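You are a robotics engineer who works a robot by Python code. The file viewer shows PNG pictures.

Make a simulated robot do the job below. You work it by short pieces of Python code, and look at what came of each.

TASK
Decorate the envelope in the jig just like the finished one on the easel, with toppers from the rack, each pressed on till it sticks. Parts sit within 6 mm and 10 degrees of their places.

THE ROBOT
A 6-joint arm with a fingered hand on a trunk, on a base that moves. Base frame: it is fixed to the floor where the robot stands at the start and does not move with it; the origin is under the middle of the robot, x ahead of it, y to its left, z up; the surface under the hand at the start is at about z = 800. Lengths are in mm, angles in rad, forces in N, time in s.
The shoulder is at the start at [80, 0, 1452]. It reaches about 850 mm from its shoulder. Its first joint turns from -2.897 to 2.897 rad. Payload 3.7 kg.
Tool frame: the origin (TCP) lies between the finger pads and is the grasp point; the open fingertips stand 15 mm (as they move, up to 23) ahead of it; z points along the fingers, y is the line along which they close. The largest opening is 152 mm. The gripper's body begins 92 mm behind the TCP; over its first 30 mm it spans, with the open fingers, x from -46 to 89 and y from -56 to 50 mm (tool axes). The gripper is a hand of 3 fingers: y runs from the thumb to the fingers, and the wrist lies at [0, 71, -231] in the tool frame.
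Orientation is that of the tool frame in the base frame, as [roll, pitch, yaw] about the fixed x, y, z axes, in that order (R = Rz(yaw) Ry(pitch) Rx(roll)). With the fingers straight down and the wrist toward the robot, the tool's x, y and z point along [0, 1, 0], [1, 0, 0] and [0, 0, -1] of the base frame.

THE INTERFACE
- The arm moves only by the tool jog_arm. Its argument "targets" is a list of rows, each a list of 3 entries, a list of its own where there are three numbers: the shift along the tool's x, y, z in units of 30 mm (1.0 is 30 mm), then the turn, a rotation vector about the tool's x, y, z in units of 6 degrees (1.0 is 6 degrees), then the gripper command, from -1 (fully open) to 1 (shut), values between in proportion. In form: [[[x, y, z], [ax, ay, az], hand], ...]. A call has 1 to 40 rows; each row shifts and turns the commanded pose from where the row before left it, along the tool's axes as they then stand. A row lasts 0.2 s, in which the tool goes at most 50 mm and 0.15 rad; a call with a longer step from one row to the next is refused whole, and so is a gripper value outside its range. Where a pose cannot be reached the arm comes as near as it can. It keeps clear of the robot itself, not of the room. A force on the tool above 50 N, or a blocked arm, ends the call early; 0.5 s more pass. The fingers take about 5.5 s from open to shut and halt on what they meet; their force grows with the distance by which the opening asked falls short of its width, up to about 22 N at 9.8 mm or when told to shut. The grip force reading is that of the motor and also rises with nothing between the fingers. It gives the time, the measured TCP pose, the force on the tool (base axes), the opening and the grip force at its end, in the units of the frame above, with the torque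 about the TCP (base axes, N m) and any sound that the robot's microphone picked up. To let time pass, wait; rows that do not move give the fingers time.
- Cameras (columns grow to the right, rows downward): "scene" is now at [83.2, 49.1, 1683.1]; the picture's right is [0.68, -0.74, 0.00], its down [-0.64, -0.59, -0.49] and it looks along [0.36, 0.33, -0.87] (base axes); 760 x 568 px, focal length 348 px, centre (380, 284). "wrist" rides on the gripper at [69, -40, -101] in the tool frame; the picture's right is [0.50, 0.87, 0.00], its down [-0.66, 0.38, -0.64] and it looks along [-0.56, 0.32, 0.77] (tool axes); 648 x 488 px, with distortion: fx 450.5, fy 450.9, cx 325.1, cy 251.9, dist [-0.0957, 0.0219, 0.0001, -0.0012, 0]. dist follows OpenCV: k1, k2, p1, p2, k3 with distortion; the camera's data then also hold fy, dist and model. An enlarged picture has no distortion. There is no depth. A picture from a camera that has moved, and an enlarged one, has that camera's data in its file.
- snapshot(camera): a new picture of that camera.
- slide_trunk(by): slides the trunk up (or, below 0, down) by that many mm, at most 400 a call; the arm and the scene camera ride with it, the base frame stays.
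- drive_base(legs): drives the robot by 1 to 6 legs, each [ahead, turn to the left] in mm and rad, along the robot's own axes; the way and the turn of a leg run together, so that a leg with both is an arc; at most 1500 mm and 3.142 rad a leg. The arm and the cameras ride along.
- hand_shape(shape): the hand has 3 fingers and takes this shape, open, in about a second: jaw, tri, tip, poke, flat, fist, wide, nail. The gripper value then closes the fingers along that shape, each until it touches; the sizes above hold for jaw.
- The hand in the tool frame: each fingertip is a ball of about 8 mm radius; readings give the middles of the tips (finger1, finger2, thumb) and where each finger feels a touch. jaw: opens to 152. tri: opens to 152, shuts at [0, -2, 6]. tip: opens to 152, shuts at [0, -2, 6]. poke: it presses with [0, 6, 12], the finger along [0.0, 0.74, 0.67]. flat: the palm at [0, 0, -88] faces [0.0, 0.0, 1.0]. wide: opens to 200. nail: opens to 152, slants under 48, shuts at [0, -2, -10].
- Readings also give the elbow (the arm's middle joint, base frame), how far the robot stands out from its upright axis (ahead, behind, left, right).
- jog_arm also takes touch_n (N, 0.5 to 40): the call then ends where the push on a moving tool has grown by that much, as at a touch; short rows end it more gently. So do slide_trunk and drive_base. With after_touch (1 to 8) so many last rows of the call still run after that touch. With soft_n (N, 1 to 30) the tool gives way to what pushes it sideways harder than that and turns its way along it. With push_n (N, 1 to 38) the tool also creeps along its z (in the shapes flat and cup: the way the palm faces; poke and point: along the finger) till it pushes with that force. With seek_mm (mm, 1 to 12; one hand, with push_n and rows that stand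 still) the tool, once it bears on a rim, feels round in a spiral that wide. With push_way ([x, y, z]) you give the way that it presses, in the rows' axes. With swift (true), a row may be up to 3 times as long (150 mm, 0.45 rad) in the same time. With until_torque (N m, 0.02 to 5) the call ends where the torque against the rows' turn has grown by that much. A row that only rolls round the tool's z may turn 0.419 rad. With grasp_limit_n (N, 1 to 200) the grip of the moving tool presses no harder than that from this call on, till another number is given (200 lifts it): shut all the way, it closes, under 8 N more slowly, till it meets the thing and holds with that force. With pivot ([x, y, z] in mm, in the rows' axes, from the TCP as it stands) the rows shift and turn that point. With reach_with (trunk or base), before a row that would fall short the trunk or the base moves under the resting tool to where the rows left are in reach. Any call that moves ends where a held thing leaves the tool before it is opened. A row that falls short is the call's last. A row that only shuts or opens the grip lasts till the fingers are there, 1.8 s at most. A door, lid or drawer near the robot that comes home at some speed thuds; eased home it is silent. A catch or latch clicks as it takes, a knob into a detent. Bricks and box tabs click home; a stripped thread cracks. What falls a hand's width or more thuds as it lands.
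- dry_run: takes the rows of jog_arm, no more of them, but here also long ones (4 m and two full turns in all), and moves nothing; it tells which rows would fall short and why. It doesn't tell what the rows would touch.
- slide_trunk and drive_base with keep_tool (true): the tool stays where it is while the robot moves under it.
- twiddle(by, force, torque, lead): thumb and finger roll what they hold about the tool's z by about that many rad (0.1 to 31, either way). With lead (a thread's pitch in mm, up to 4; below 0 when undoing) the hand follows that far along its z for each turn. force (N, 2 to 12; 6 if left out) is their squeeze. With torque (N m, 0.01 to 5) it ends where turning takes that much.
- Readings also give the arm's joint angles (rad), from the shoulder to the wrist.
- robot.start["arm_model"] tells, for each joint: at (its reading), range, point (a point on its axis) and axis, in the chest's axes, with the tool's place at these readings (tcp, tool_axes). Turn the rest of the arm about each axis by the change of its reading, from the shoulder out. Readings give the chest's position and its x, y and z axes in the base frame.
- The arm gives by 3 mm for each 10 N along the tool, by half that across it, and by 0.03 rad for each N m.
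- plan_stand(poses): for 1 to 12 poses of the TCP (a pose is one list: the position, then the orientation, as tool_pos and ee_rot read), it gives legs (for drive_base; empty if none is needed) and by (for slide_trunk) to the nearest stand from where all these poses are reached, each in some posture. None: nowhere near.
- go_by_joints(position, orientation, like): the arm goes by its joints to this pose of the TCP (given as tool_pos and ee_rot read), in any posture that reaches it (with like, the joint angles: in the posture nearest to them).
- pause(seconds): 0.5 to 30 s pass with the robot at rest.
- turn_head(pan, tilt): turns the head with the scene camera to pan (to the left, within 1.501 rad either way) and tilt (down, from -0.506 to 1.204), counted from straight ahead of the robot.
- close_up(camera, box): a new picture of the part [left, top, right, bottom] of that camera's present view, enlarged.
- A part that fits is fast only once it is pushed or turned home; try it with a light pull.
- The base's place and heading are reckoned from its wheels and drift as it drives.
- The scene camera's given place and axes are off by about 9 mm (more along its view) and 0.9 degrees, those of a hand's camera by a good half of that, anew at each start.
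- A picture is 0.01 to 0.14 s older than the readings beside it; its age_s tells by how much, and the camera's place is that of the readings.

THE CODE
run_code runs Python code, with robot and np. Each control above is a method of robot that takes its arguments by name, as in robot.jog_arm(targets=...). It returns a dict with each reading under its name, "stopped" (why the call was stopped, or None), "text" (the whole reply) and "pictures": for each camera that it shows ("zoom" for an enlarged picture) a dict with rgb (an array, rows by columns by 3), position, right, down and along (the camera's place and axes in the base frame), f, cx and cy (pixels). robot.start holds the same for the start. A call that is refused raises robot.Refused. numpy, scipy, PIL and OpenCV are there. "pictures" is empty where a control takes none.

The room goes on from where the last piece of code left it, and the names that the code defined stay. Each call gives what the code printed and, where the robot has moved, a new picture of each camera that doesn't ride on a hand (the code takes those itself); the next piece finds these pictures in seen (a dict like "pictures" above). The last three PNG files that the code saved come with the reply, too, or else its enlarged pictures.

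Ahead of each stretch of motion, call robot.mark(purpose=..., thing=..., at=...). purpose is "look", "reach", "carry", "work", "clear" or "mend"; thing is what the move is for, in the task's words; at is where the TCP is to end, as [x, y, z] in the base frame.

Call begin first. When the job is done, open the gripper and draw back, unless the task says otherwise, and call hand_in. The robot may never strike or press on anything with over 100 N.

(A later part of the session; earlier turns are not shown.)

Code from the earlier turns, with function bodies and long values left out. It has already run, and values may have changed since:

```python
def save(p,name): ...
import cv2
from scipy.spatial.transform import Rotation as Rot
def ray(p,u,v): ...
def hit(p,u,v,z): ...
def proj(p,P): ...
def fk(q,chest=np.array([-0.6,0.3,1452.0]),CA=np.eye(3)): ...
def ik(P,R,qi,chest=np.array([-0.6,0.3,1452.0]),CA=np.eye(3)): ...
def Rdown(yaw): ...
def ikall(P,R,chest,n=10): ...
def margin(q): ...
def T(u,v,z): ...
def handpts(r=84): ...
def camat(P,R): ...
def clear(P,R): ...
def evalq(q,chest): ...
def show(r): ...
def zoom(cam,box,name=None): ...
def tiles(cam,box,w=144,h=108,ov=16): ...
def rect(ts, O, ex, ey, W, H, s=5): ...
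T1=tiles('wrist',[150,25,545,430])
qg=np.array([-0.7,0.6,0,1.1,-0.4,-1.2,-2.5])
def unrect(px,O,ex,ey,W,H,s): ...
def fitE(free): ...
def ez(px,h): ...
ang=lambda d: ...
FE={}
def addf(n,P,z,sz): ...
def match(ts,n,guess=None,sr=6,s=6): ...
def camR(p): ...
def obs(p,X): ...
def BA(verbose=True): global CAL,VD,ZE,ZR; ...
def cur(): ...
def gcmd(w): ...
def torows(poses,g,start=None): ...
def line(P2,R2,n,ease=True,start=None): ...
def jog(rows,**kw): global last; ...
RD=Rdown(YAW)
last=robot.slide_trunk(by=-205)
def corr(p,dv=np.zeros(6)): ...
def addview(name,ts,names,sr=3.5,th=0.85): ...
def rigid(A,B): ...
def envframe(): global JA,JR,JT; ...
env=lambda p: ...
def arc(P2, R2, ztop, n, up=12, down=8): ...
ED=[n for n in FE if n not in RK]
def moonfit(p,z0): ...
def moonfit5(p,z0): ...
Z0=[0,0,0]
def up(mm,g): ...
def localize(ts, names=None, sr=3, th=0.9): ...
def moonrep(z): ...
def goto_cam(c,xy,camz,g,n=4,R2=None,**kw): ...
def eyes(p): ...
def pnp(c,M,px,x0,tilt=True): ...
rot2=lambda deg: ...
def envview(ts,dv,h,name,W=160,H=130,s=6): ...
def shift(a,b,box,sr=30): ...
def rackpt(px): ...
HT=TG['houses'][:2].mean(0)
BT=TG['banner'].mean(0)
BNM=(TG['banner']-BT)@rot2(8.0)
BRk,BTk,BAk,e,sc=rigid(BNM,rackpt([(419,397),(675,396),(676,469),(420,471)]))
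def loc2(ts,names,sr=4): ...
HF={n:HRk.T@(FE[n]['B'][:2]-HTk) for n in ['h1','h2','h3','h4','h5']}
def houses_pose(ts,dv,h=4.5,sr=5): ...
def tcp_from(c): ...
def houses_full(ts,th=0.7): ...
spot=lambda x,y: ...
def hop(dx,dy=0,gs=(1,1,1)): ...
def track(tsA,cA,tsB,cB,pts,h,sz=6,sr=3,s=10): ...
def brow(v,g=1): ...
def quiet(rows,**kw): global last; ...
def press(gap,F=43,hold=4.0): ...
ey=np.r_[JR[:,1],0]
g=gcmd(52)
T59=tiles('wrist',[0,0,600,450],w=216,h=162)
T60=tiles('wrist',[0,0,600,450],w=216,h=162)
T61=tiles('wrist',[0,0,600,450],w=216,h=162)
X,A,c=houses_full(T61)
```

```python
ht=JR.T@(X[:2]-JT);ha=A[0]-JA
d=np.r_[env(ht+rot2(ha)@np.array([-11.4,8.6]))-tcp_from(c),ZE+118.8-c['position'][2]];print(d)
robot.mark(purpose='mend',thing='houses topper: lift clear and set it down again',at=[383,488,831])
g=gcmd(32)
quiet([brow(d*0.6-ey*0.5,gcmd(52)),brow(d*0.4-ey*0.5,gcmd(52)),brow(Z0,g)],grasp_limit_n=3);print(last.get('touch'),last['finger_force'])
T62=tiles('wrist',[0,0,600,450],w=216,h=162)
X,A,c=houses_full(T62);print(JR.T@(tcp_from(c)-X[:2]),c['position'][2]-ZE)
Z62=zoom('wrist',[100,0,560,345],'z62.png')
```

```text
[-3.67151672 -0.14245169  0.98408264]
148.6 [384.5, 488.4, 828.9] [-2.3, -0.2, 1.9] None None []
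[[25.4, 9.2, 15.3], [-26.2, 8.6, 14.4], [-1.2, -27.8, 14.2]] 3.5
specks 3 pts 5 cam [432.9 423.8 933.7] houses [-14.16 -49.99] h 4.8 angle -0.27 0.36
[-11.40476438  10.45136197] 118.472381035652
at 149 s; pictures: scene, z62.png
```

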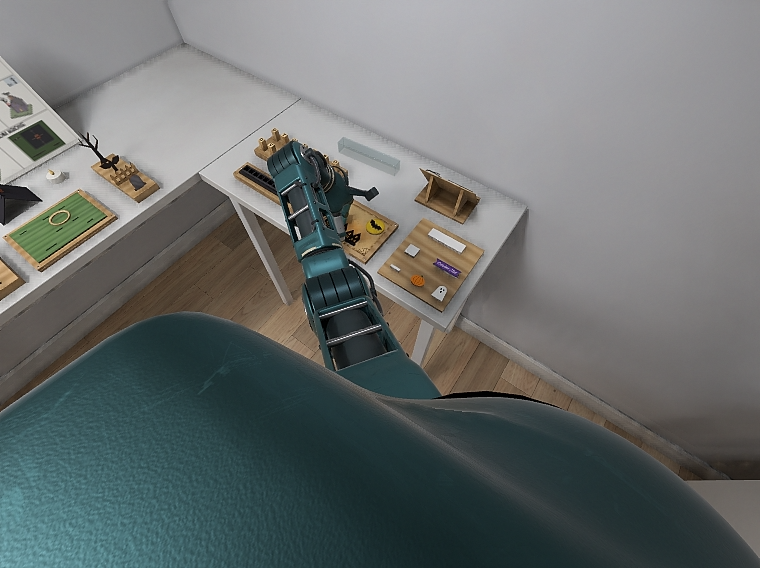

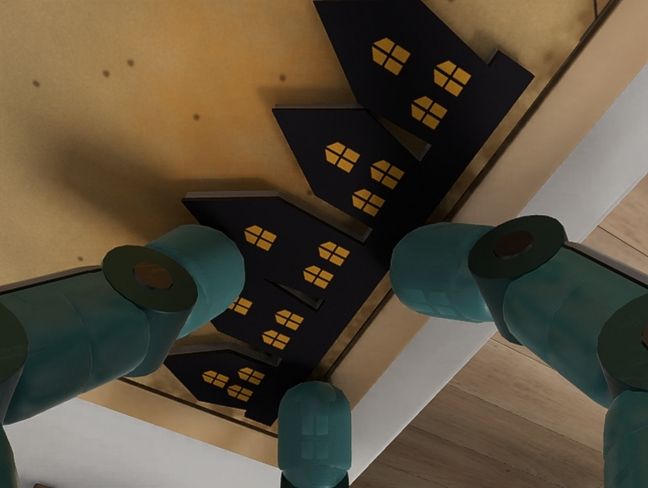

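```python
P,R=cur();d=JR@np.array([0.65,-2.8]);R2=Rot.from_euler('z',0.5,degrees=True).as_matrix()@R
poses=[(P+np.r_[d*a,z],R if a<0.5 else R2) for a,z in [(0.2,3),(0.3,10),(0.4,22),(0.6,33),(1,38),(1,33),(1,22),(1,11),(1,4),(1,1),(1,-0.5)]]
quiet(torows(poses,gcmd(32)));print(last.get('touch'))
T63=tiles('wrist',[0,0,600,450],w=216,h=162)
ht=HT.copy();X,A,c=houses_full(T63);print(JR.T@(tcp_from(c)-X[:2]),c['position'][2]-ZE)
Z63=zoom('wrist',[100,0,560,345],'z63.png')
```

```text
151.0 [382.6, 489.4, 829.1] [-0.3, -1.8, 0.8] None None []
[[22.2, 6.8, 14.4], [-24.3, 7.8, 15.5], [-0.4, -28.9, 16.2]]
Traceback (most recent call last):
  File "code78", line 6, in <module>
    ht=HT.copy();X,A,c=houses_full(T63);print(JR.T@(tcp_from(c)-X[:2]),c['position'][2]-ZE)
                       ~~~~~~~~~~~^^^^^
  File "code61", line 3, in houses_full
    dv,k=localize(ts,ED,sr=2.5,th=th);cs=[corr(t,dv) for t in ts];M=[];px=[]
         ~~~~~~~~^^^^^^^^^^^^^^^^^^^^
  File "code28", line 11, in localize
    s=least_squares(f,np.zeros(6),loss='soft_l1',x_scale=[1,1,1,.003,.003,.003])
  File "code28", line 10, in f
    c=corr(ts[0],dv);return np.r_[dv[:3]/1.0,dv[3:]/0.003,np.concatenate([(obs(c,FE[n]['B'])-v)*150/0.1 for n,v in o.items()])]
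                                                          ~~~~~~~~~~~~~~^^^^^^^^^^^^^^^^^^^^^^^^^^^^^^^^^^^^^^^^^^^^^^^^^^^^^^
ValueError: need at least one array to concatenate
at 151 s; pictures: scene, 470_zoom.png, 471_zoom.png, 472_zoom.png
```

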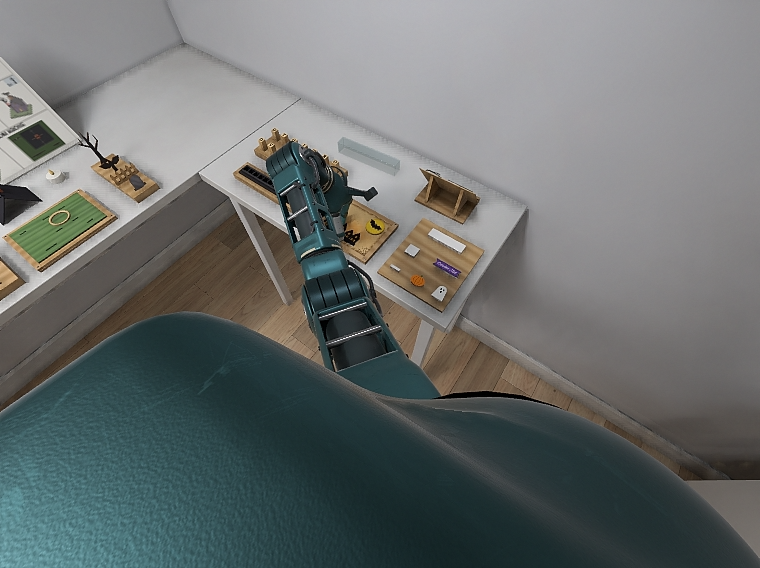

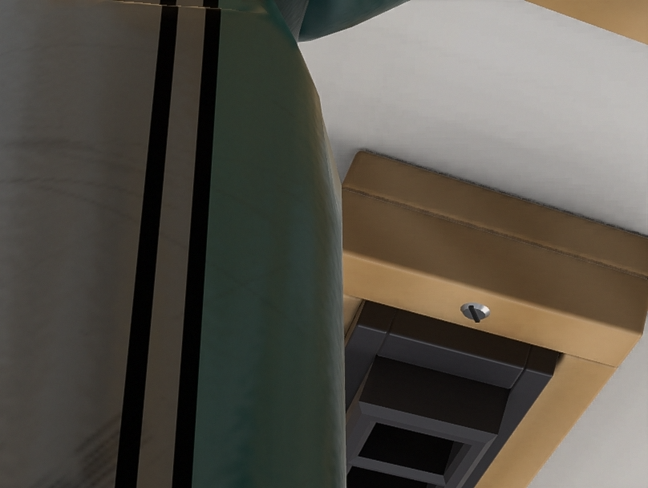

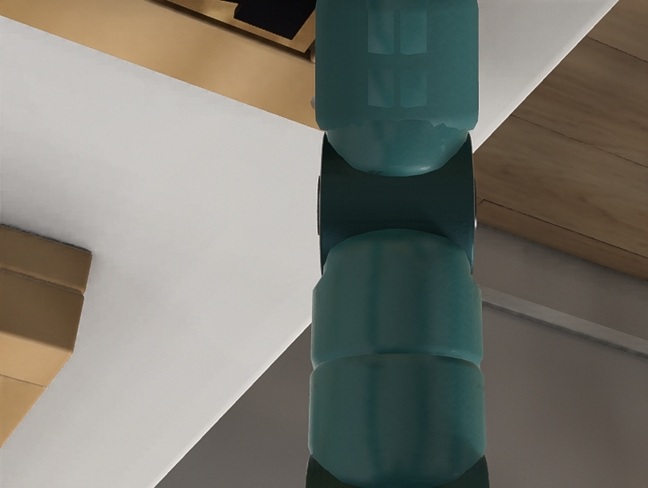

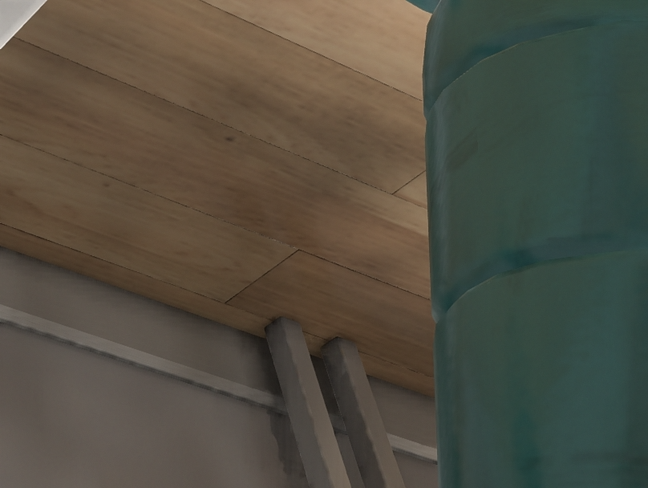

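```python
def houses_full(ts,th=0.88):
    dv,k=localize(ts,ED,sr=3.8,th=th);cs=[corr(t,dv) for t in ts];M=[];px=[]
    for n,m in HF.items():
        X,s=match(cs,n,guess=np.r_[env(ht+m),ZE+4.5],sr=6)
        if X is not None and s>0.8: M.append(m);px.append(proj(cs[0],X)[0])
    X,A,e=pnp(cs[0],M,px,np.r_[env(ht),ZE+4.5],False)
    print('specks',k,dv[:3].round(1),'pts',len(M),'cam',cs[0]['position'].round(1),'houses',(JR.T@(X[:2]-JT)).round(2),'h',round(X[2]-ZE,2),'angle',round(A[0]-JA,2),round(e,2));return X,A,cs[0]
X,A,c=houses_full(T63);print(JR.T@(tcp_from(c)-X[:2]),c['position'][2]-ZE)
Z63=zoom('wrist',[100,0,560,345],'z63.png')
S63=zoom('scene',[305,190,405,265],'s63.png')
```

```text
specks 4 [ 2.1 -1.5 -0.3] pts 5 cam [431.1 424.7 934.3] houses [-14.74 -50.48] h 4.82 angle 0.28 0.32
[-11.7915546    8.81046275] 119.06187326110762
at 151 s; pictures: z63.png, s63.png
```

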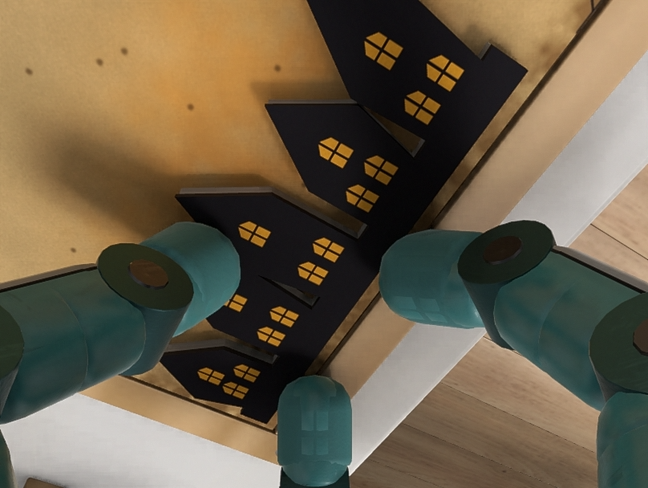

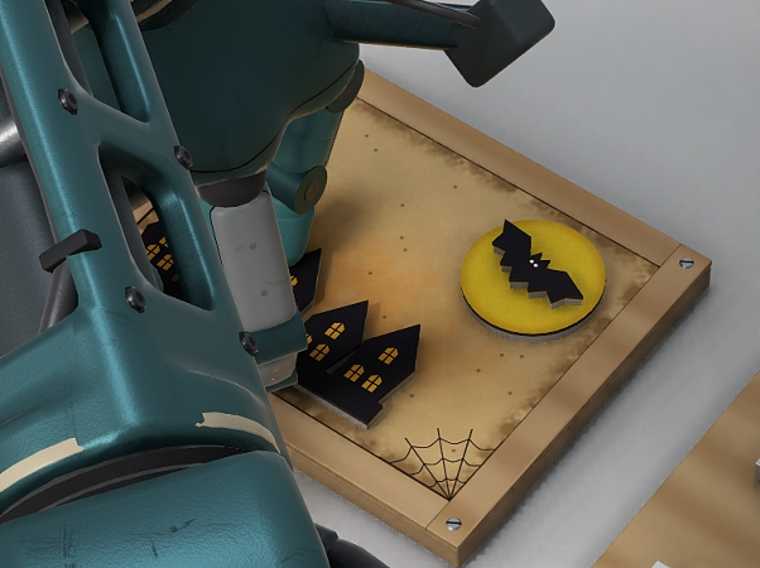

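```python
ht=JR.T@(X[:2]-JT);ha=A[0]-JA
P,R=cur();Ru=R;want=env(ht+rot2(ha)@np.array([42,16.0]));d=want-tcp_from(c)
robot.mark(purpose='work',thing='press the houses topper on',at=[round(want[0]),round(want[1]),832])
poses=[(P+np.r_[d*a,z],R) for a,z in [(0,5),(0.25,8),(0.6,8),(0.9,8),(1,7.5)]]
quiet([up(0,gcmd(46))]+torows(poses,[gcmd(w) for w in (46,46,30,20,14)])+[up(0,1)],grasp_limit_n=15)
def where():
    ts=[zoom('wrist',b) for b in ([60,0,330,200],[300,0,570,200],[60,150,330,350],[300,150,570,350])]
    dv,k=localize(ts,ED,sr=3.8,th=0.88);c=corr(ts[0],dv);rel=JR.T@(tcp_from(c)-JT);h=c['position'][2]-ZE
    print('specks',k,'tcp env',rel.round(1),'h',round(h,1));return rel,h
def press(gap,F=42,hold=3.0,lat=np.zeros(3)):
    P=cur()[0];rad=P[:2]-[80,0];rad/=np.linalg.norm(rad)
    step=np.r_[-0.16*rad,-1];s1=(F-7)/1.5;tot=step*s1
    quiet([brow(lat+[0,0,-gap*0.5]),brow([0,0,-gap*0.5])]+[brow(tot*k) for k in (.12,.2,.26,.26,.16)]+[brow(Z0)]*4)
    assert last['stopped'] is None
    f=np.array(last['mean force']);more=np.clip((F-f[2])/1.55,0,9);tot=tot+step*more
    quiet([brow(step*more*a) for a in (0.6,0.4)]+[brow(Z0)]*int(hold/0.2))
    assert last['stopped'] is None
    return tot
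def hop2(tot,dx,dy=0,gs=(1,1,1)):
    dl=np.r_[JR@np.array([dx,dy]),0]
    return [brow(-tot*a) for a in (0.2,0.3,0.3,0.2)]+[brow([0,0,4]),brow(dl*0.3+[0,0,1],gs[0]),brow(dl*0.45,gs[1]),brow(dl*0.25-[0,0,1],gs[2])]
rel,h=where();print(rel-ht)
tot=press(h-122.0)
quiet(hop2(tot,-20.5));rel,h=where();print(rel-ht)
tot=press(h-122.0)
quiet(hop2(tot,-(rel-ht)[0],17-(rel-ht)[1]));rel,h=where();print(rel-ht)
Z64=zoom('wrist',[100,0,560,345],'z64.png')
```

```text
154.1 [398.2, 436.2, 834.8] [-0.6, 0.3, 0.6] None None []
specks 2 tcp env [ 28.3 -33.4] h 124.2
[43.07502103 17.09171287]
156.4 [398.3, 434.7, 832.1] [-0.7, -2.6, 35.4] [-1.53, -2.31, 34.31] None []
159.9 [398.2, 434.6, 832.0] [-1.4, -2.2, 41.7] [-0.57, -2.74, 42.32] None []
162.0 [394.2, 455.1, 838.7] [-0.1, 0.5, -0.4] None None []
specks 3 tcp env [  7.4 -34.6] h 128.2
[22.14519093 15.92563319]
164.3 [394.7, 456.2, 831.3] [-0.6, -0.6, 35.0] [-0.66, -0.64, 35.27] None []
167.8 [394.6, 456.2, 831.3] [-0.7, -0.2, 41.9] [-0.67, -1.05, 42.6] None []
169.9 [393.0, 477.7, 835.9] [0.5, 0.1, 0.9] None None []
specks 3 tcp env [-14.2 -32.7] h 125.6
[ 0.52077935 17.73957016]
at 170 s; pictures: scene, z64.png
```

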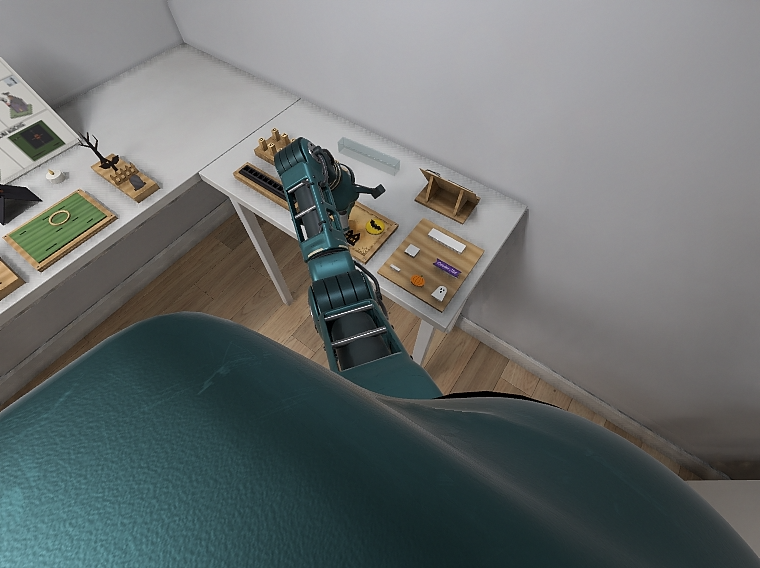

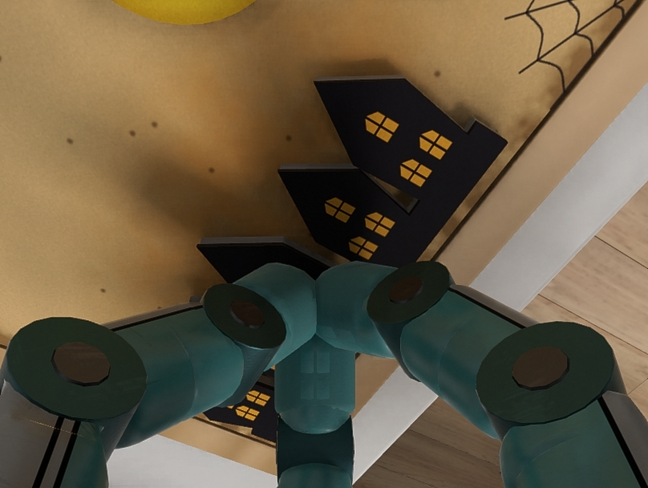

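```python
X,A,c=houses_full([Z64])
tot=press(h-122.0,F=46,hold=0.8)
f=np.array(last['mean force']);more=np.clip((47.8-np.linalg.norm(f))/1.6,0,1.5)
quiet([brow([0,0,-more])]+[brow(Z0)]*4);tot=tot+[0,0,-more]
assert last['stopped'] is None
last=robot.pause(seconds=10);print(last['t'],last['wrist_force'],last.get('mean force'),last['stopped'])
assert last['stopped'] is None
quiet(hop2(tot,-20.5,-1));rel,h=where();print(rel-ht)
tot=press(h-122.0)
quiet(hop2(tot,-42.5-(rel-ht)[0],15-(rel-ht)[1]));rel,h=where();print(rel-ht)
print(robot.dry_run(targets=[brow([-2,-4,-33])])['text'])
Z65=zoom('wrist',[100,0,560,345],'z65.png')
```

```text
specks 1 [ 0.6 -0.4  0.1] pts 2 cam [441.8 414.2 940.6] houses [-15.32 -50.34] h 3.89 angle 0.15 0.0
172.2 [393.1, 476.3, 831.7] [-1.7, -2.5, 40.7] [-1.64, -2.77, 40.09] None []
173.5 [393.1, 476.3, 831.6] [-1.1, -5.2, 45.2] [-1.75, -4.85, 45.61] None []
174.6 [393.1, 476.3, 831.6] [-1.6, -5.6, 46.6] [-1.78, -5.6, 46.84] None []
184.6 [-2.5, -4.8, 46.4] [-1.75, -5.63, 46.56] None
186.7 [389.3, 497.3, 835.6] [0.6, -0.5, 0.2] None None []
specks 2 tcp env [-34.1 -33.9] h 125.2
[-19.32347624  16.59839734]
189.0 [390.5, 498.2, 831.2] [-1.0, -2.4, 33.0] [-1.57, -2.07, 33.59] None []
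192.5 [390.4, 498.2, 831.2] [-2.3, -2.2, 40.7] [-1.15, -2.49, 40.99] None []
194.6 [383.0, 520.8, 837.7] [1.0, 0.4, -0.6] None None []
Traceback (most recent call last):
  File "code81", line 11, in <module>
    quiet(hop2(tot,-42.5-(rel-ht)[0],15-(rel-ht)[1]));rel,h=where();print(rel-ht)
                                                            ~~~~~^^
  File "code80", line 9, in where
    dv,k=localize(ts,ED,sr=3.8,th=0.88);c=corr(ts[0],dv);rel=JR.T@(tcp_from(c)-JT);h=c['position'][2]-ZE
         ~~~~~~~~^^^^^^^^^^^^^^^^^^^^^^
  File "code28", line 11, in localize
    s=least_squares(f,np.zeros(6),loss='soft_l1',x_scale=[1,1,1,.003,.003,.003])
  File "code28", line 10, in f
    c=corr(ts[0],dv);return np.r_[dv[:3]/1.0,dv[3:]/0.003,np.concatenate([(obs(c,FE[n]['B'])-v)*150/0.1 for n,v in o.items()])]
                                                          ~~~~~~~~~~~~~~^^^^^^^^^^^^^^^^^^^^^^^^^^^^^^^^^^^^^^^^^^^^^^^^^^^^^^
ValueError: need at least one array to concatenate
at 195 s; pictures: scene, 510_zoom.png, 511_zoom.png, 512_zoom.png
```

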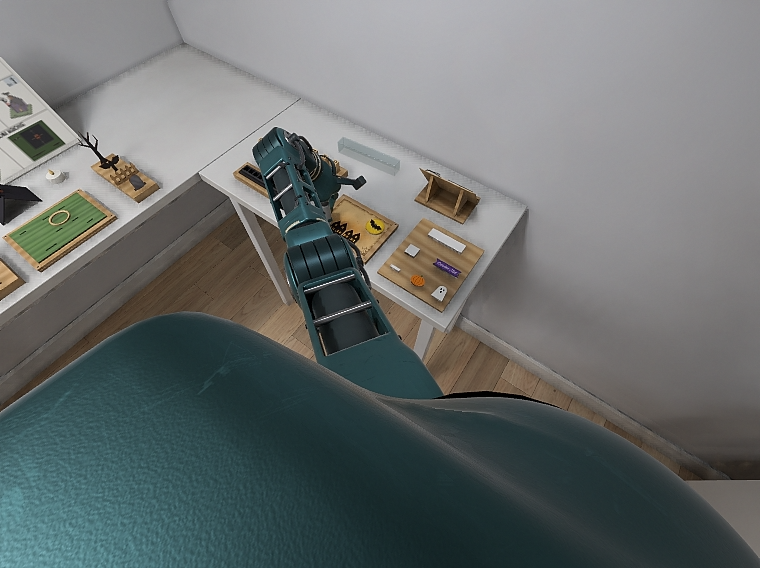

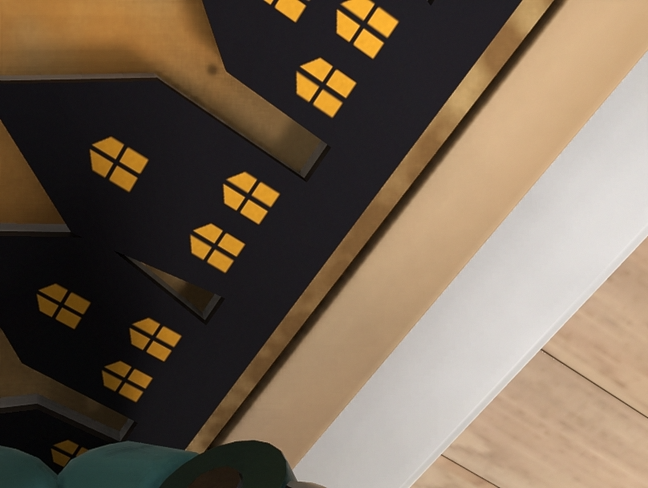

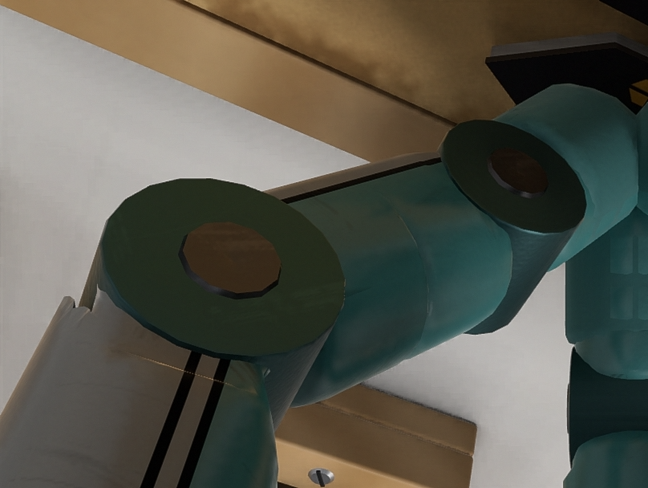

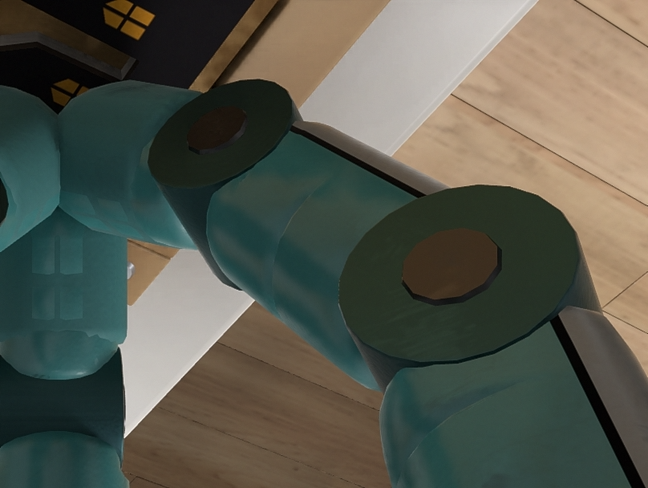

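```python
t_=robot.dry_run(targets=[brow([-2,-4,-33])])['text'];print(t_)
assert 'every row is in reach' in t_
tot=press(5.2,F=40)
robot.mark(purpose='work',thing='check the houses topper with a light pull',at=[383,489,830])
quiet(hop2(tot,31.3,-5.8,(gcmd(20),gcmd(36),gcmd(48)))+[up(0,gcmd(54))])
T66=tiles('wrist',[0,0,600,450],w=216,h=162)
X,A,c=houses_full(T66);print(JR.T@(tcp_from(c)-X[:2]),c['position'][2]-ZE)
Z66=zoom('wrist',[100,0,560,345],'z66.png')
```

```text
every row is in reach
fingertips at the last pose, as now bent (base frame): [[379.0, 509.0, 797.0], [377.0, 523.0, 797.0], [389.0, 518.0, 797.0]]
196.9 [384.6, 519.8, 830.5] [-0.4, -2.3, 32.6] [-0.88, -3.01, 32.52] None []
200.4 [384.7, 519.8, 830.4] [-1.9, -4.5, 38.2] [-2.56, -3.54, 39.28] None []
203.0 [380.8, 489.5, 835.4] [0.0, -0.6, 0.3] None None []
specks 3 [ 1.1 -0.7  0.1] pts 5 cam [430.3 424.7 941.2] houses [-14.78 -50.49] h 4.67 angle 0.25 0.19
[-11.74206414   7.83919026] 125.91245711535976
at 203 s; pictures: scene, z66.png
```

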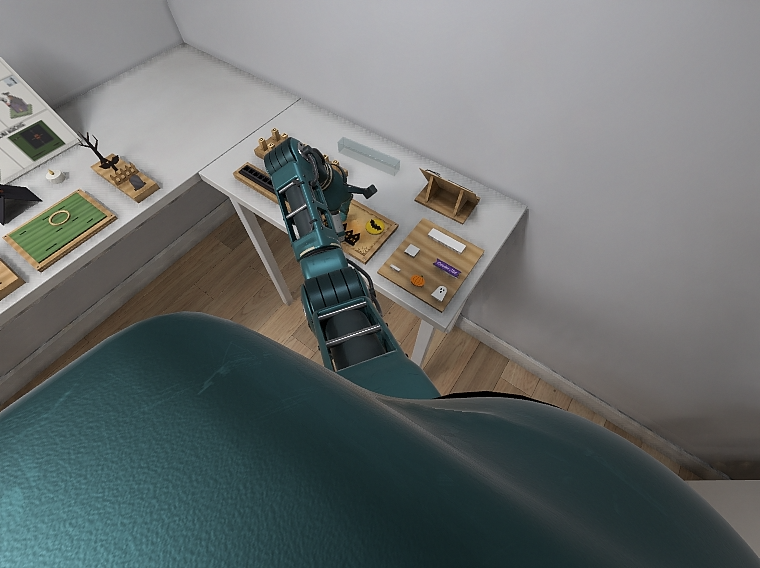

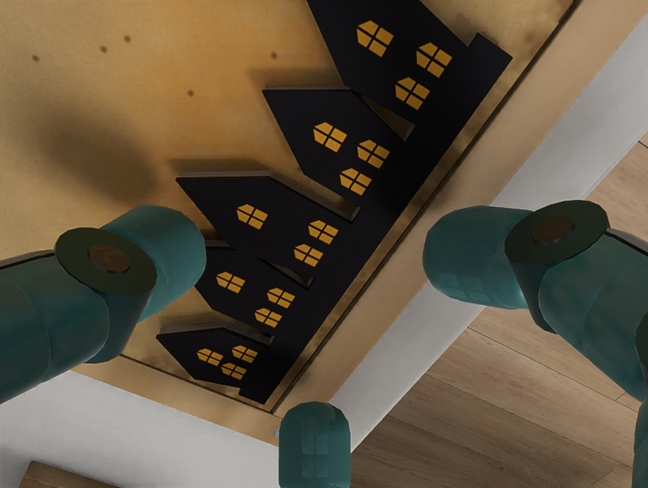

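```python
ht=JR.T@(X[:2]-JT);ha=A[0]-JA
d=np.r_[env(ht+rot2(ha)@np.array([-11.7,8.7]))-tcp_from(c),ZE+119.3-c['position'][2]];print(d)
g=gcmd(32)
S66=zoom('scene',[330,205,400,262])
quiet([brow(d*0.6,gcmd(54)),brow(d*0.4,gcmd(54)),brow(Z0,g),brow(Z0,g),brow(Z0,g)],grasp_limit_n=2.5);print(last.get('touch'),last['finger_force'])
T67=tiles('wrist',[0,0,600,450],w=216,h=162);X,A,c=houses_full(T67);print(JR.T@(tcp_from(c)-X[:2]),c['position'][2]-ZE)
Z67=zoom('wrist',[100,0,560,345],'z67.png');S67=zoom('scene',[330,205,400,262])
f=max(0,last['mean force'][2]);s=(1.5+0.6*f)/2
quiet([up(s,g),up(s,g),up(0,g),up(0,g),up(0,g)])
T68=tiles('wrist',[0,0,600,450],w=216,h=162);X,A,c=houses_full(T68);print(JR.T@(tcp_from(c)-X[:2]),c['position'][2]-ZE)
Z68=zoom('wrist',[100,0,560,345],'z68.png');S68=zoom('scene',[330,205,400,262],'s68.png')
```

```text
[ 0.80223602  0.11147694 -6.61245712]
205.1 [383.3, 488.1, 829.6] [-1.5, -0.8, 1.4] [-0.44, 0.05, 0.43] None []
[[23.8, 8.1, 15.2], [-25.3, 9.1, 16.1], [-1.0, -28.0, 14.9]] 2.9
specks 4 [ 0.6  0.5 -0. ] pts 5 cam [432.4 424.9 934.6] houses [-14.78 -50.44] h 4.69 angle 0.27 0.22
[-11.6104377    9.92101952] 119.3335576776584
206.2 [384.7, 488.0, 830.1] [0.2, -0.3, 0.3] [-0.19, 0.07, -0.25] None []
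specks 3 [ 1.8  1.1 -1. ] pts 5 cam [433.  424.4 935.4] houses [-14.39 -49.76] h 5.5 angle 0.03 0.63
[-11.42364979   9.74585666] 120.1415790177416
at 206 s; pictures: scene, z67.png, z68.png, s68.png
```

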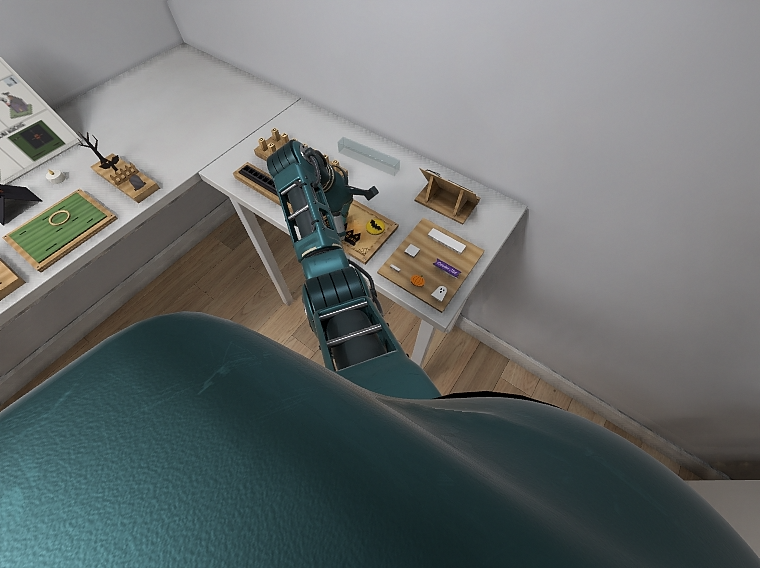

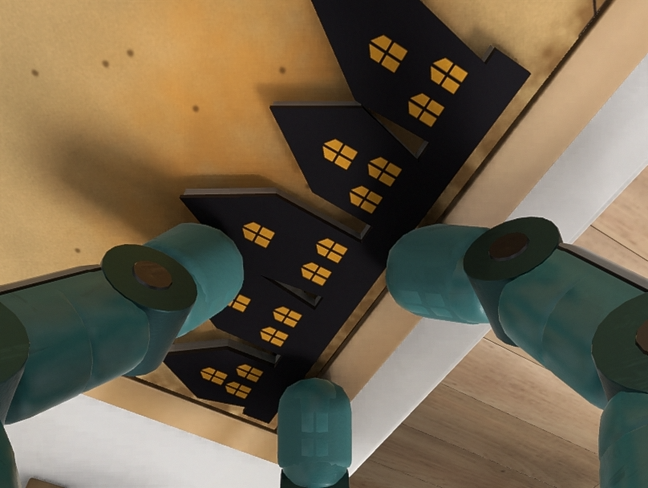

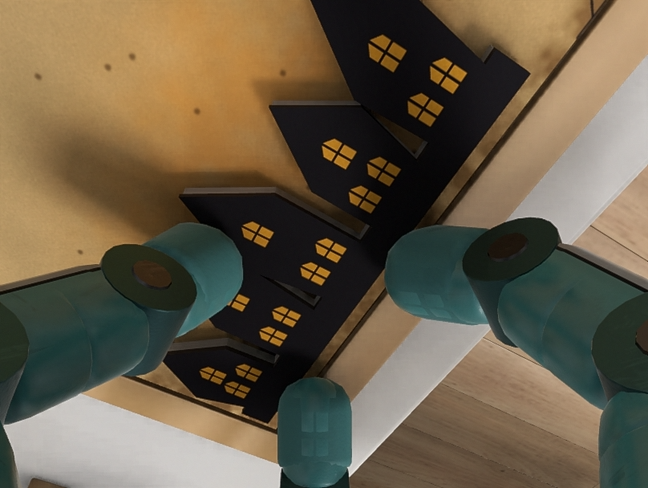

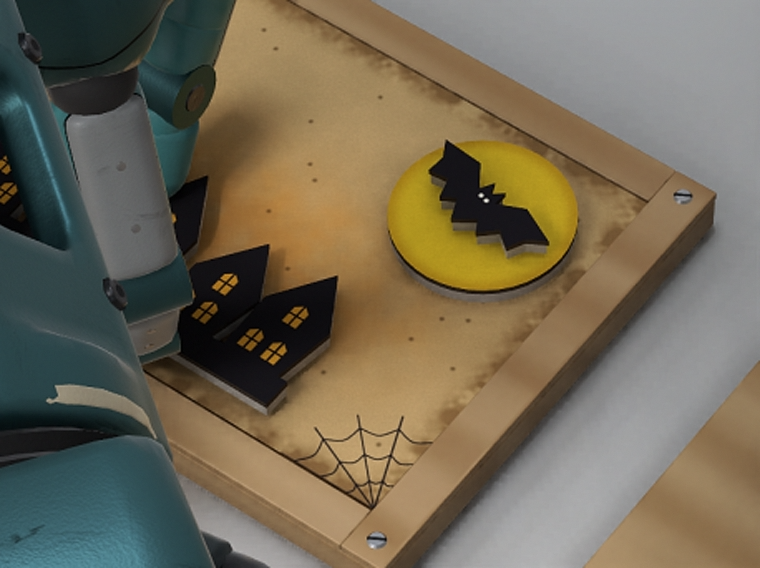

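```python
P,R=cur();d=JR@np.array([0.5,-1.0])
robot.mark(purpose='mend',thing='houses topper: lift clear and set it down again',at=[383,488,830])
poses=[(P+np.r_[d*a,z],R) for a,z in [(0.2,4),(0.3,13),(0.5,24),(0.8,30),(1,24),(1,13),(1,4),(1,0),(1,-1.5)]]
quiet(torows(poses,gcmd(32)),grasp_limit_n=3)
T69=tiles('wrist',[0,0,600,450],w=216,h=162);X,A,c=houses_full(T69);print(JR.T@(tcp_from(c)-X[:2]),c['position'][2]-ZE)
Z69=zoom('wrist',[100,0,560,345],'z69.png')
```

```text
208.2 [382.4, 489.4, 831.2] [0.8, 0.6, 2.4] None None []
specks 4 [ 0.2 -0.   0.3] pts 5 cam [431.1 425.1 935. ] houses [-15.6  -51.09] h 4.88 angle -0.16 0.57
[-11.24121007   9.31353895] 119.68035918789496
at 208 s; pictures: scene, z69.png
```

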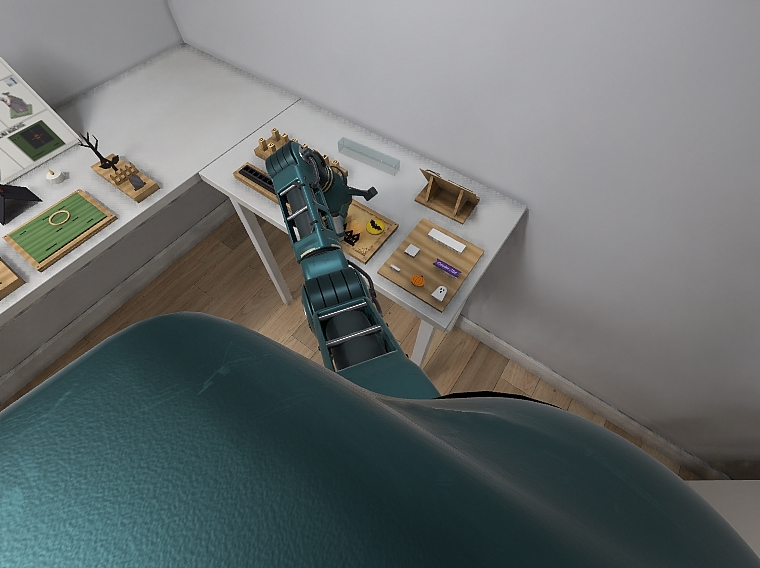

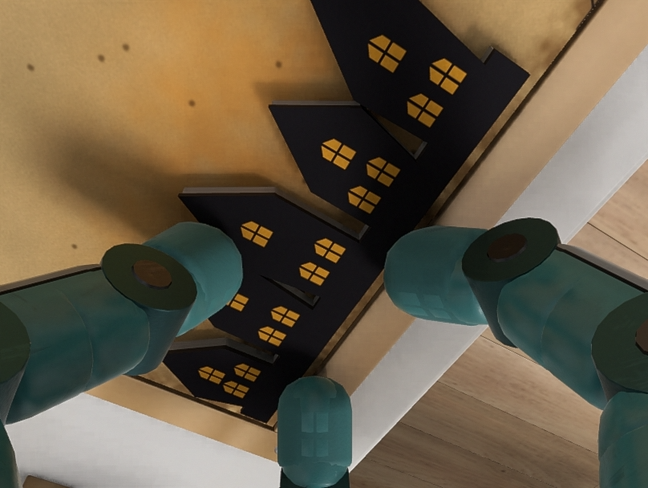

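```python
ht=JR.T@(X[:2]-JT);ha=A[0]-JA
gn=BTk+BRk@np.array([0,-5.0]);print(gn)
robot.mark(purpose='clear',thing='houses topper',at=[383,489,831])
quiet([up(0,gcmd(48))])
robot.mark(purpose='reach',thing='banner topper',at=[round(gn[0]),round(gn[1]),827])
rows=torows(arc(np.r_[gn,845],RD,868,14,down=4),[gcmd(48)]*4+[gcmd(42)]*10);t_=robot.dry_run(targets=rows)['text'];print(t_);assert 'every row' in t_
quiet(rows)
T70=tiles('wrist',[60,0,600,330],w=216,h=162)
dv,c=loc2(T70,['ban1','ban2','ghost','pump']);print('err',gn-tcp_from(c),c['position'][2]-ZR)
W70=robot.snapshot(camera='wrist')['pictures']['wrist'];save(W70,'w70.png')
S70=zoom('scene',[300,185,410,268],'s70.png')
```

```text
[479.06604186 229.43411305]
209.3 [381.9, 488.6, 828.9] [-0.2, 0.3, -0.4] [0.21, 0.43, 1.04] None []
every row is in reach
fingertips at the last pose, as now bent (base frame): [[468.0, 200.0, 840.0], [460.0, 254.0, 840.0], [512.0, 234.0, 840.0]]
212.5 [479.4, 228.5, 846.2] [0.7, 0.1, -0.4] None None []
features 2 [ 0.148 -0.35   0.222  0.     0.001 -0.   ] cam [529.1 165.2 951.2]
err [-0.13366353  0.60546505] 125.38424835300248
at 212 s; pictures: scene, w70.png, s70.png
```

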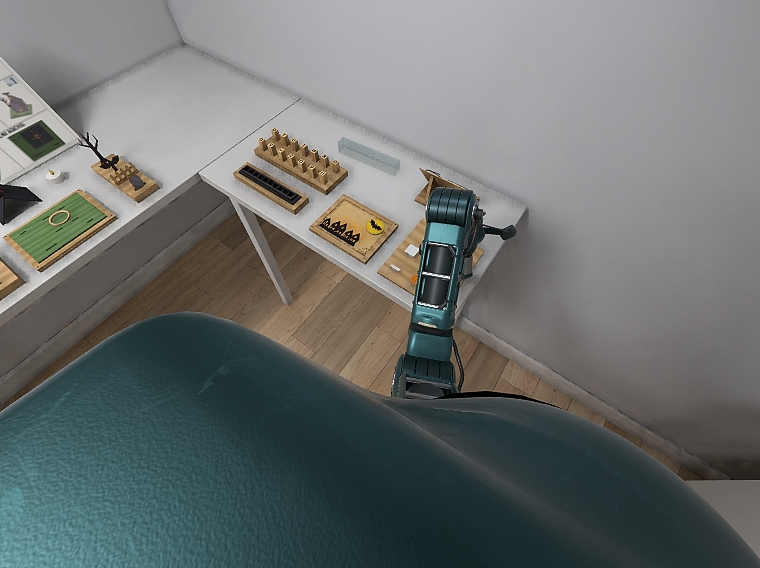

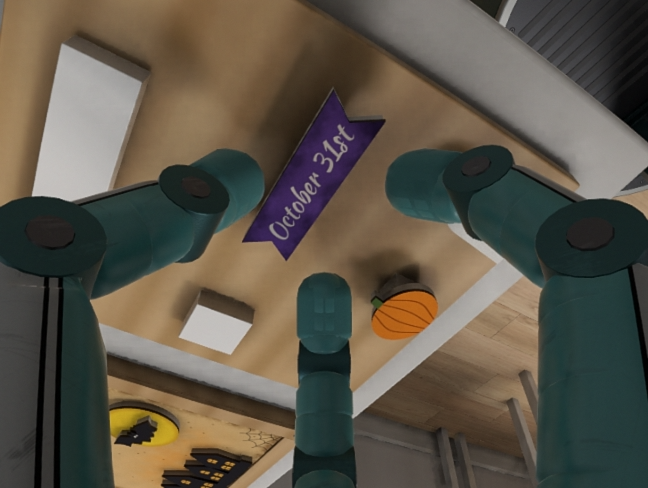

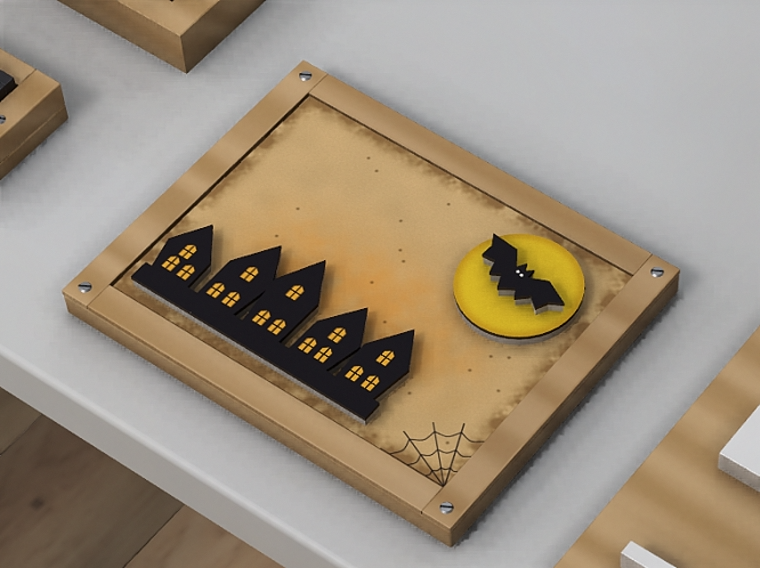

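```python
P,R=cur();d=np.r_[gn-tcp_from(c),ZR+105.5-c['position'][2]]
quiet(torows(line(P+d,RD,3),gcmd(40)))
T71=tiles('wrist',[60,0,600,330],w=216,h=162)
dv,c=loc2(T71,['ban1','ban2','ghost','pump']);e=np.r_[gn-tcp_from(c),ZR+105.5-c['position'][2]];print('err',e)
assert np.abs(e).max()<4
P,R=cur();pre=torows([(P+e,R)],gcmd(35)) if np.abs(e).max()>1.0 else []
gB=gcmd(14)
jog(pre+[up(0,gB)],grasp_limit_n=4)
Z72=zoom('wrist',[170,80,490,320],'z72.png')
```

```text
213.4 [480.7, 229.0, 826.2] [-0.7, -0.6, 0.0] None None []
features 2 [-0.234 -0.293 -0.596  0.    -0.001  0.   ] cam [529.1 165.9 930.3]
err [-0.83279841 -0.58136567  0.95486827]
t: 214.5
tool_pos: [480.5, 228.9, 826.3]
ee_rot: [3.141, 0.0, -1.434]
wrist_force: [-0.2, -0.5, 0.6]
mean force: [-0.03, -0.15, 0.38]
wrist_torque: [0.04, -0.03, -0.01]
grip_width: 20.5
finger_force: 3.7
fingertips: [[16.3, 9.2, 6.3], [-17.2, 10.1, 6.4], [0.3, -21.5, 7.3]]
touch: [[16.1, 2.6, 5.6], [-17.3, 2.3, 5.7], [-0.4, -14.7, 7.4]]
joint angles: [-0.588, 0.377, 0.0, 1.775, -0.284, -1.508, -2.766]
joints allow a turn about the tool's z of: [1.222, -0.175]
chest position: [0.4, -0.5, 1246.9]
--
at 215 s; pictures: scene, z72.png
```

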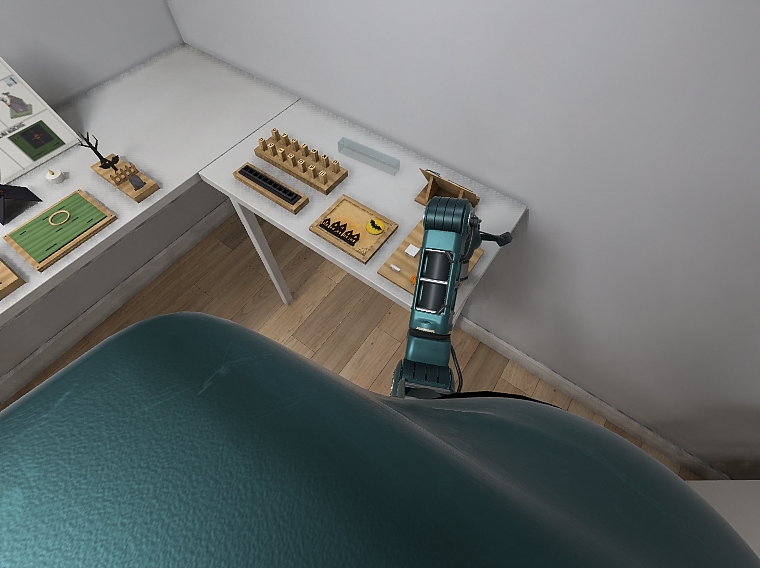

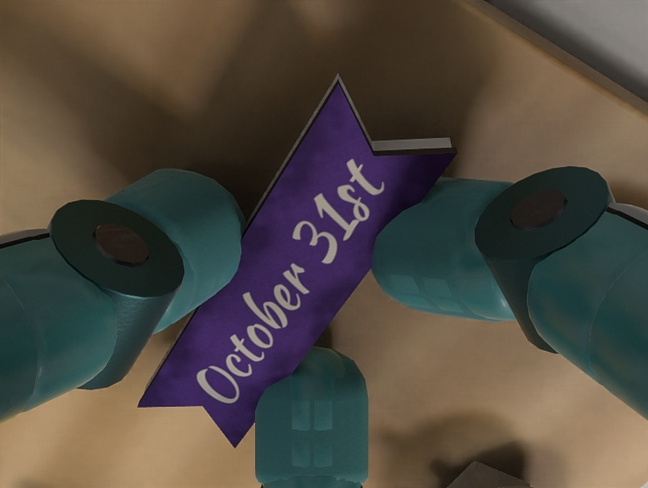

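```python
c=corr(Z72)
X,A,e=pnp(c,BNM,[(137,407),(338,82),(458,153),(235,449)],np.r_[BTk,ZR],False);inh=X[:2]-tcp_from(c);print(X,A,e,inh,c['position'][2]-X[2])
P,R=cur();da=(JA+8.0)-A[0];RN=Rot.from_euler('z',da,degrees=True).as_matrix()@R
tn=env(BT)-rot2(da)@inh;print(da,tn)
for dz in (0,-25,-45):
    print(dz,[ (q.round(2).tolist(),round(e,1)) for z in (830,800) for q,e in [ik(np.r_[env(BT),z],RN,qg,np.array([0,0,1247.+dz]))]])
rows=torows(arc(np.r_[tn,884],RN,884,14,up=15,down=0),gB);t_=robot.dry_run(targets=rows)['text'];print(t_);assert 'every row' in t_
robot.mark(purpose='carry',thing='banner topper',at=[round(tn[0]),round(tn[1]),829])
quiet(rows)
last=robot.slide_trunk(by=-45);print(last['tool_pos'],last['stopped'],last.get('touch'))
T73=tiles('wrist',[60,0,640,400],w=216,h=162)
Z73=zoom('wrist',[170,80,490,320],'z73.png')
W73=robot.snapshot(camera='wrist')['pictures']['wrist'];save(W73,'w73.png')
```

```text
[483.8214497  230.0288697  826.37003085] [-8.17067022e+01 -4.34100897e-05  7.06948283e-05] 4.144562754428847 [ 4.68192261 -0.2227572 ] 103.79088771978456
7.929239509361139 [449.210763   502.52837275]
0 [([-1.01, 1.04, 0.0, 0.49, -0.52, -1.04, -2.26], np.float64(0.0)), ([-1.01, 1.11, 0.0, 0.24, -0.59, -0.87, -2.13], np.float64(4.1))]
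-25 [([-1.01, 1.02, 0.0, 0.64, -0.49, -1.15, -2.32], np.float64(0.0)), ([-1.01, 1.05, 0.0, 0.45, -0.53, -1.01, -2.24], np.float64(0.0))]
-45 [([-1.01, 1.02, 0.0, 0.72, -0.48, -1.22, -2.36], np.float64(0.0)), ([-1.01, 1.02, 0.0, 0.59, -0.5, -1.11, -2.3], np.float64(0.0))]
every row is in reach
fingertips at the last pose, as now bent (base frame): [[444.0, 486.0, 878.0], [434.0, 517.0, 878.0], [469.0, 509.0, 877.0]]
217.8 [446.9, 503.6, 883.0] [0.1, 0.0, 0.8] None None []
[445.3, 502.4, 838.9] None [[17.6, 3.9, 7.3], [-17.1, 3.1, 5.9], [0.2, -14.9, 6.2]]
at 219 s; pictures: scene, z73.png, w73.png
```

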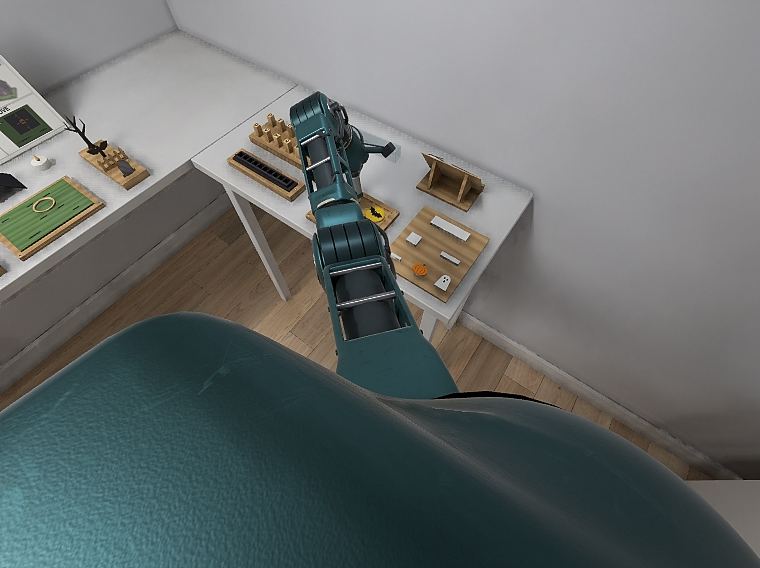

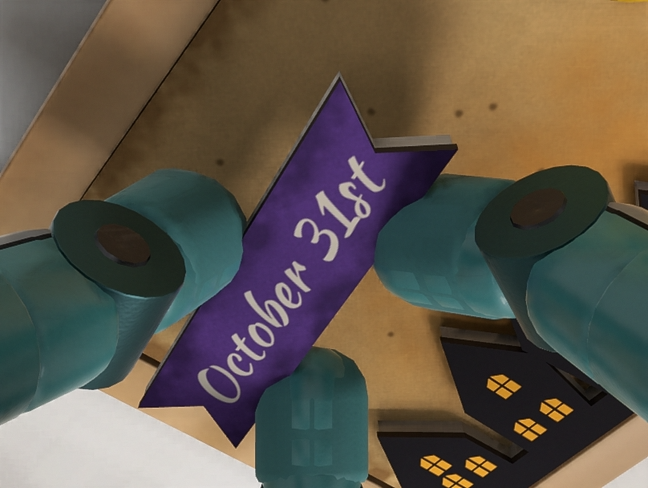

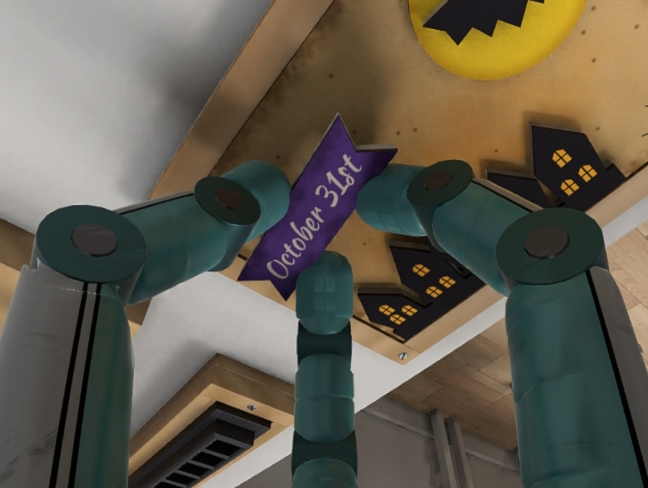

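```python
dv,_=loc2(T73,ED);c=corr(Z73,dv)
X,A,e=pnp(c,BNM,[(139,408),(339,81),(458,149),(236,449)],np.r_[tn,838],False);print(JR.T@(X[:2]-JT),A[0]-JA,c['position'][2]-X[2],e)
d=env(BT)-X[:2];dz=c['position'][2]-(ZE+117.5);print(d,dz);assert np.abs(d).max()<7
P,R=cur();R2=Rot.from_euler('z',float(np.clip(JA+8-A[0],-2,2)),degrees=True).as_matrix()@R
poses=[(P+np.r_[d*0.6,-2.5],R2),(P+np.r_[d,-5],R2)]+[(P+np.r_[d,-z],R2) for z in np.arange(7,dz+5,1.2)]
quiet(torows(poses,gB),touch_n=2.0)
quiet([up(0,gcmd(34))])
BF={n:BRk.T@(FE[n]['B'][:2]-BTk) for n in ['ban1','ban2']}
bt=BT.copy();ba=8.0
def banner_full(ts,sr=5):
    dv,k=localize(ts,ED,sr=3.8,th=0.88);cs=[corr(t,dv) for t in ts]
    c1s=[corr(t,VD['1']) for t in T1];M=[];px=[];Rb=JR@rot2(ba);s=8
    for x in (-18,-6,6,18):
        a=rect(c1s,np.r_[BTk+BRk@[x,0],ZR],np.r_[BRk[:,0],0],np.r_[BRk[:,1],0],11,9,s)
        O=np.r_[env(bt)+Rb@[x,0],ZE+4.6];b=rect(cs,O,np.r_[Rb[:,0],0],np.r_[Rb[:,1],0],11+2*sr,9+2*sr,s)
        f=lambda a:cv2.GaussianBlur(a[...,1].astype(np.float32),(0,0),1.2)
        cc=cv2.matchTemplate(f(b),f(a),cv2.TM_CCOEFF_NORMED);j,i=np.unravel_index(cc.argmax(),cc.shape)
        if cc.max()>0.75 and 0<i<cc.shape[1]-1 and 0<j<cc.shape[0]-1:
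            di=0.5*(cc[j,i-1]-cc[j,i+1])/(cc[j,i-1]-2*cc[j,i]+cc[j,i+1]);dj=0.5*(cc[j-1,i]-cc[j+1,i])/(cc[j-1,i]-2*cc[j,i]+cc[j+1,i])
            M.append([x,0]);px.append(proj(cs[0],O+np.r_[Rb@[(i+di)/s-sr,-((j+dj)/s-sr)],0])[0])
    X,A,e=pnp(cs[0],M,px,np.r_[env(bt),ZE+4.5],False)
    print('specks',k,'pts',len(M),'cam',cs[0]['position'].round(1),'banner',(JR.T@(X[:2]-JT)).round(2),'h',round(X[2]-ZE,2),'angle',round(A[0]-JA,2),round(e,2));return X,A,cs[0]
T74=tiles('wrist',[160,0,640,330],w=216,h=162)
Z74=zoom('wrist',[170,60,490,300],'z74.png')
X,A,c=banner_full(T74);print(BT)
```

```text
features 2 [-0.218  0.521 -0.282 -0.001 -0.    -0.   ] cam [503.6 446.4 942.3]
[-31.31868237  28.22109028] 8.240214926309577 103.5327350250202 2.3460743566722613
[ 3.38196495 -0.74740768] 9.540467469084206
220.9 [449.0, 502.3, 828.7] [-0.8, 0.2, 0.7] None stopped in row 7: the force on the tool changed by as much as was asked; the commanded pose now lies on the row's line, as far along as the tool got []
222.4 [449.1, 502.4, 828.4] [-0.4, -0.4, -0.2] [-0.09, -0.06, 0.74] None []
specks 1 pts 4 cam [506.1 444.6 932.3] banner [-30.16  30.86] h 4.88 angle 7.5 0.26
[-30.09527529  31.46139586]
at 222 s; pictures: scene, z74.png
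```

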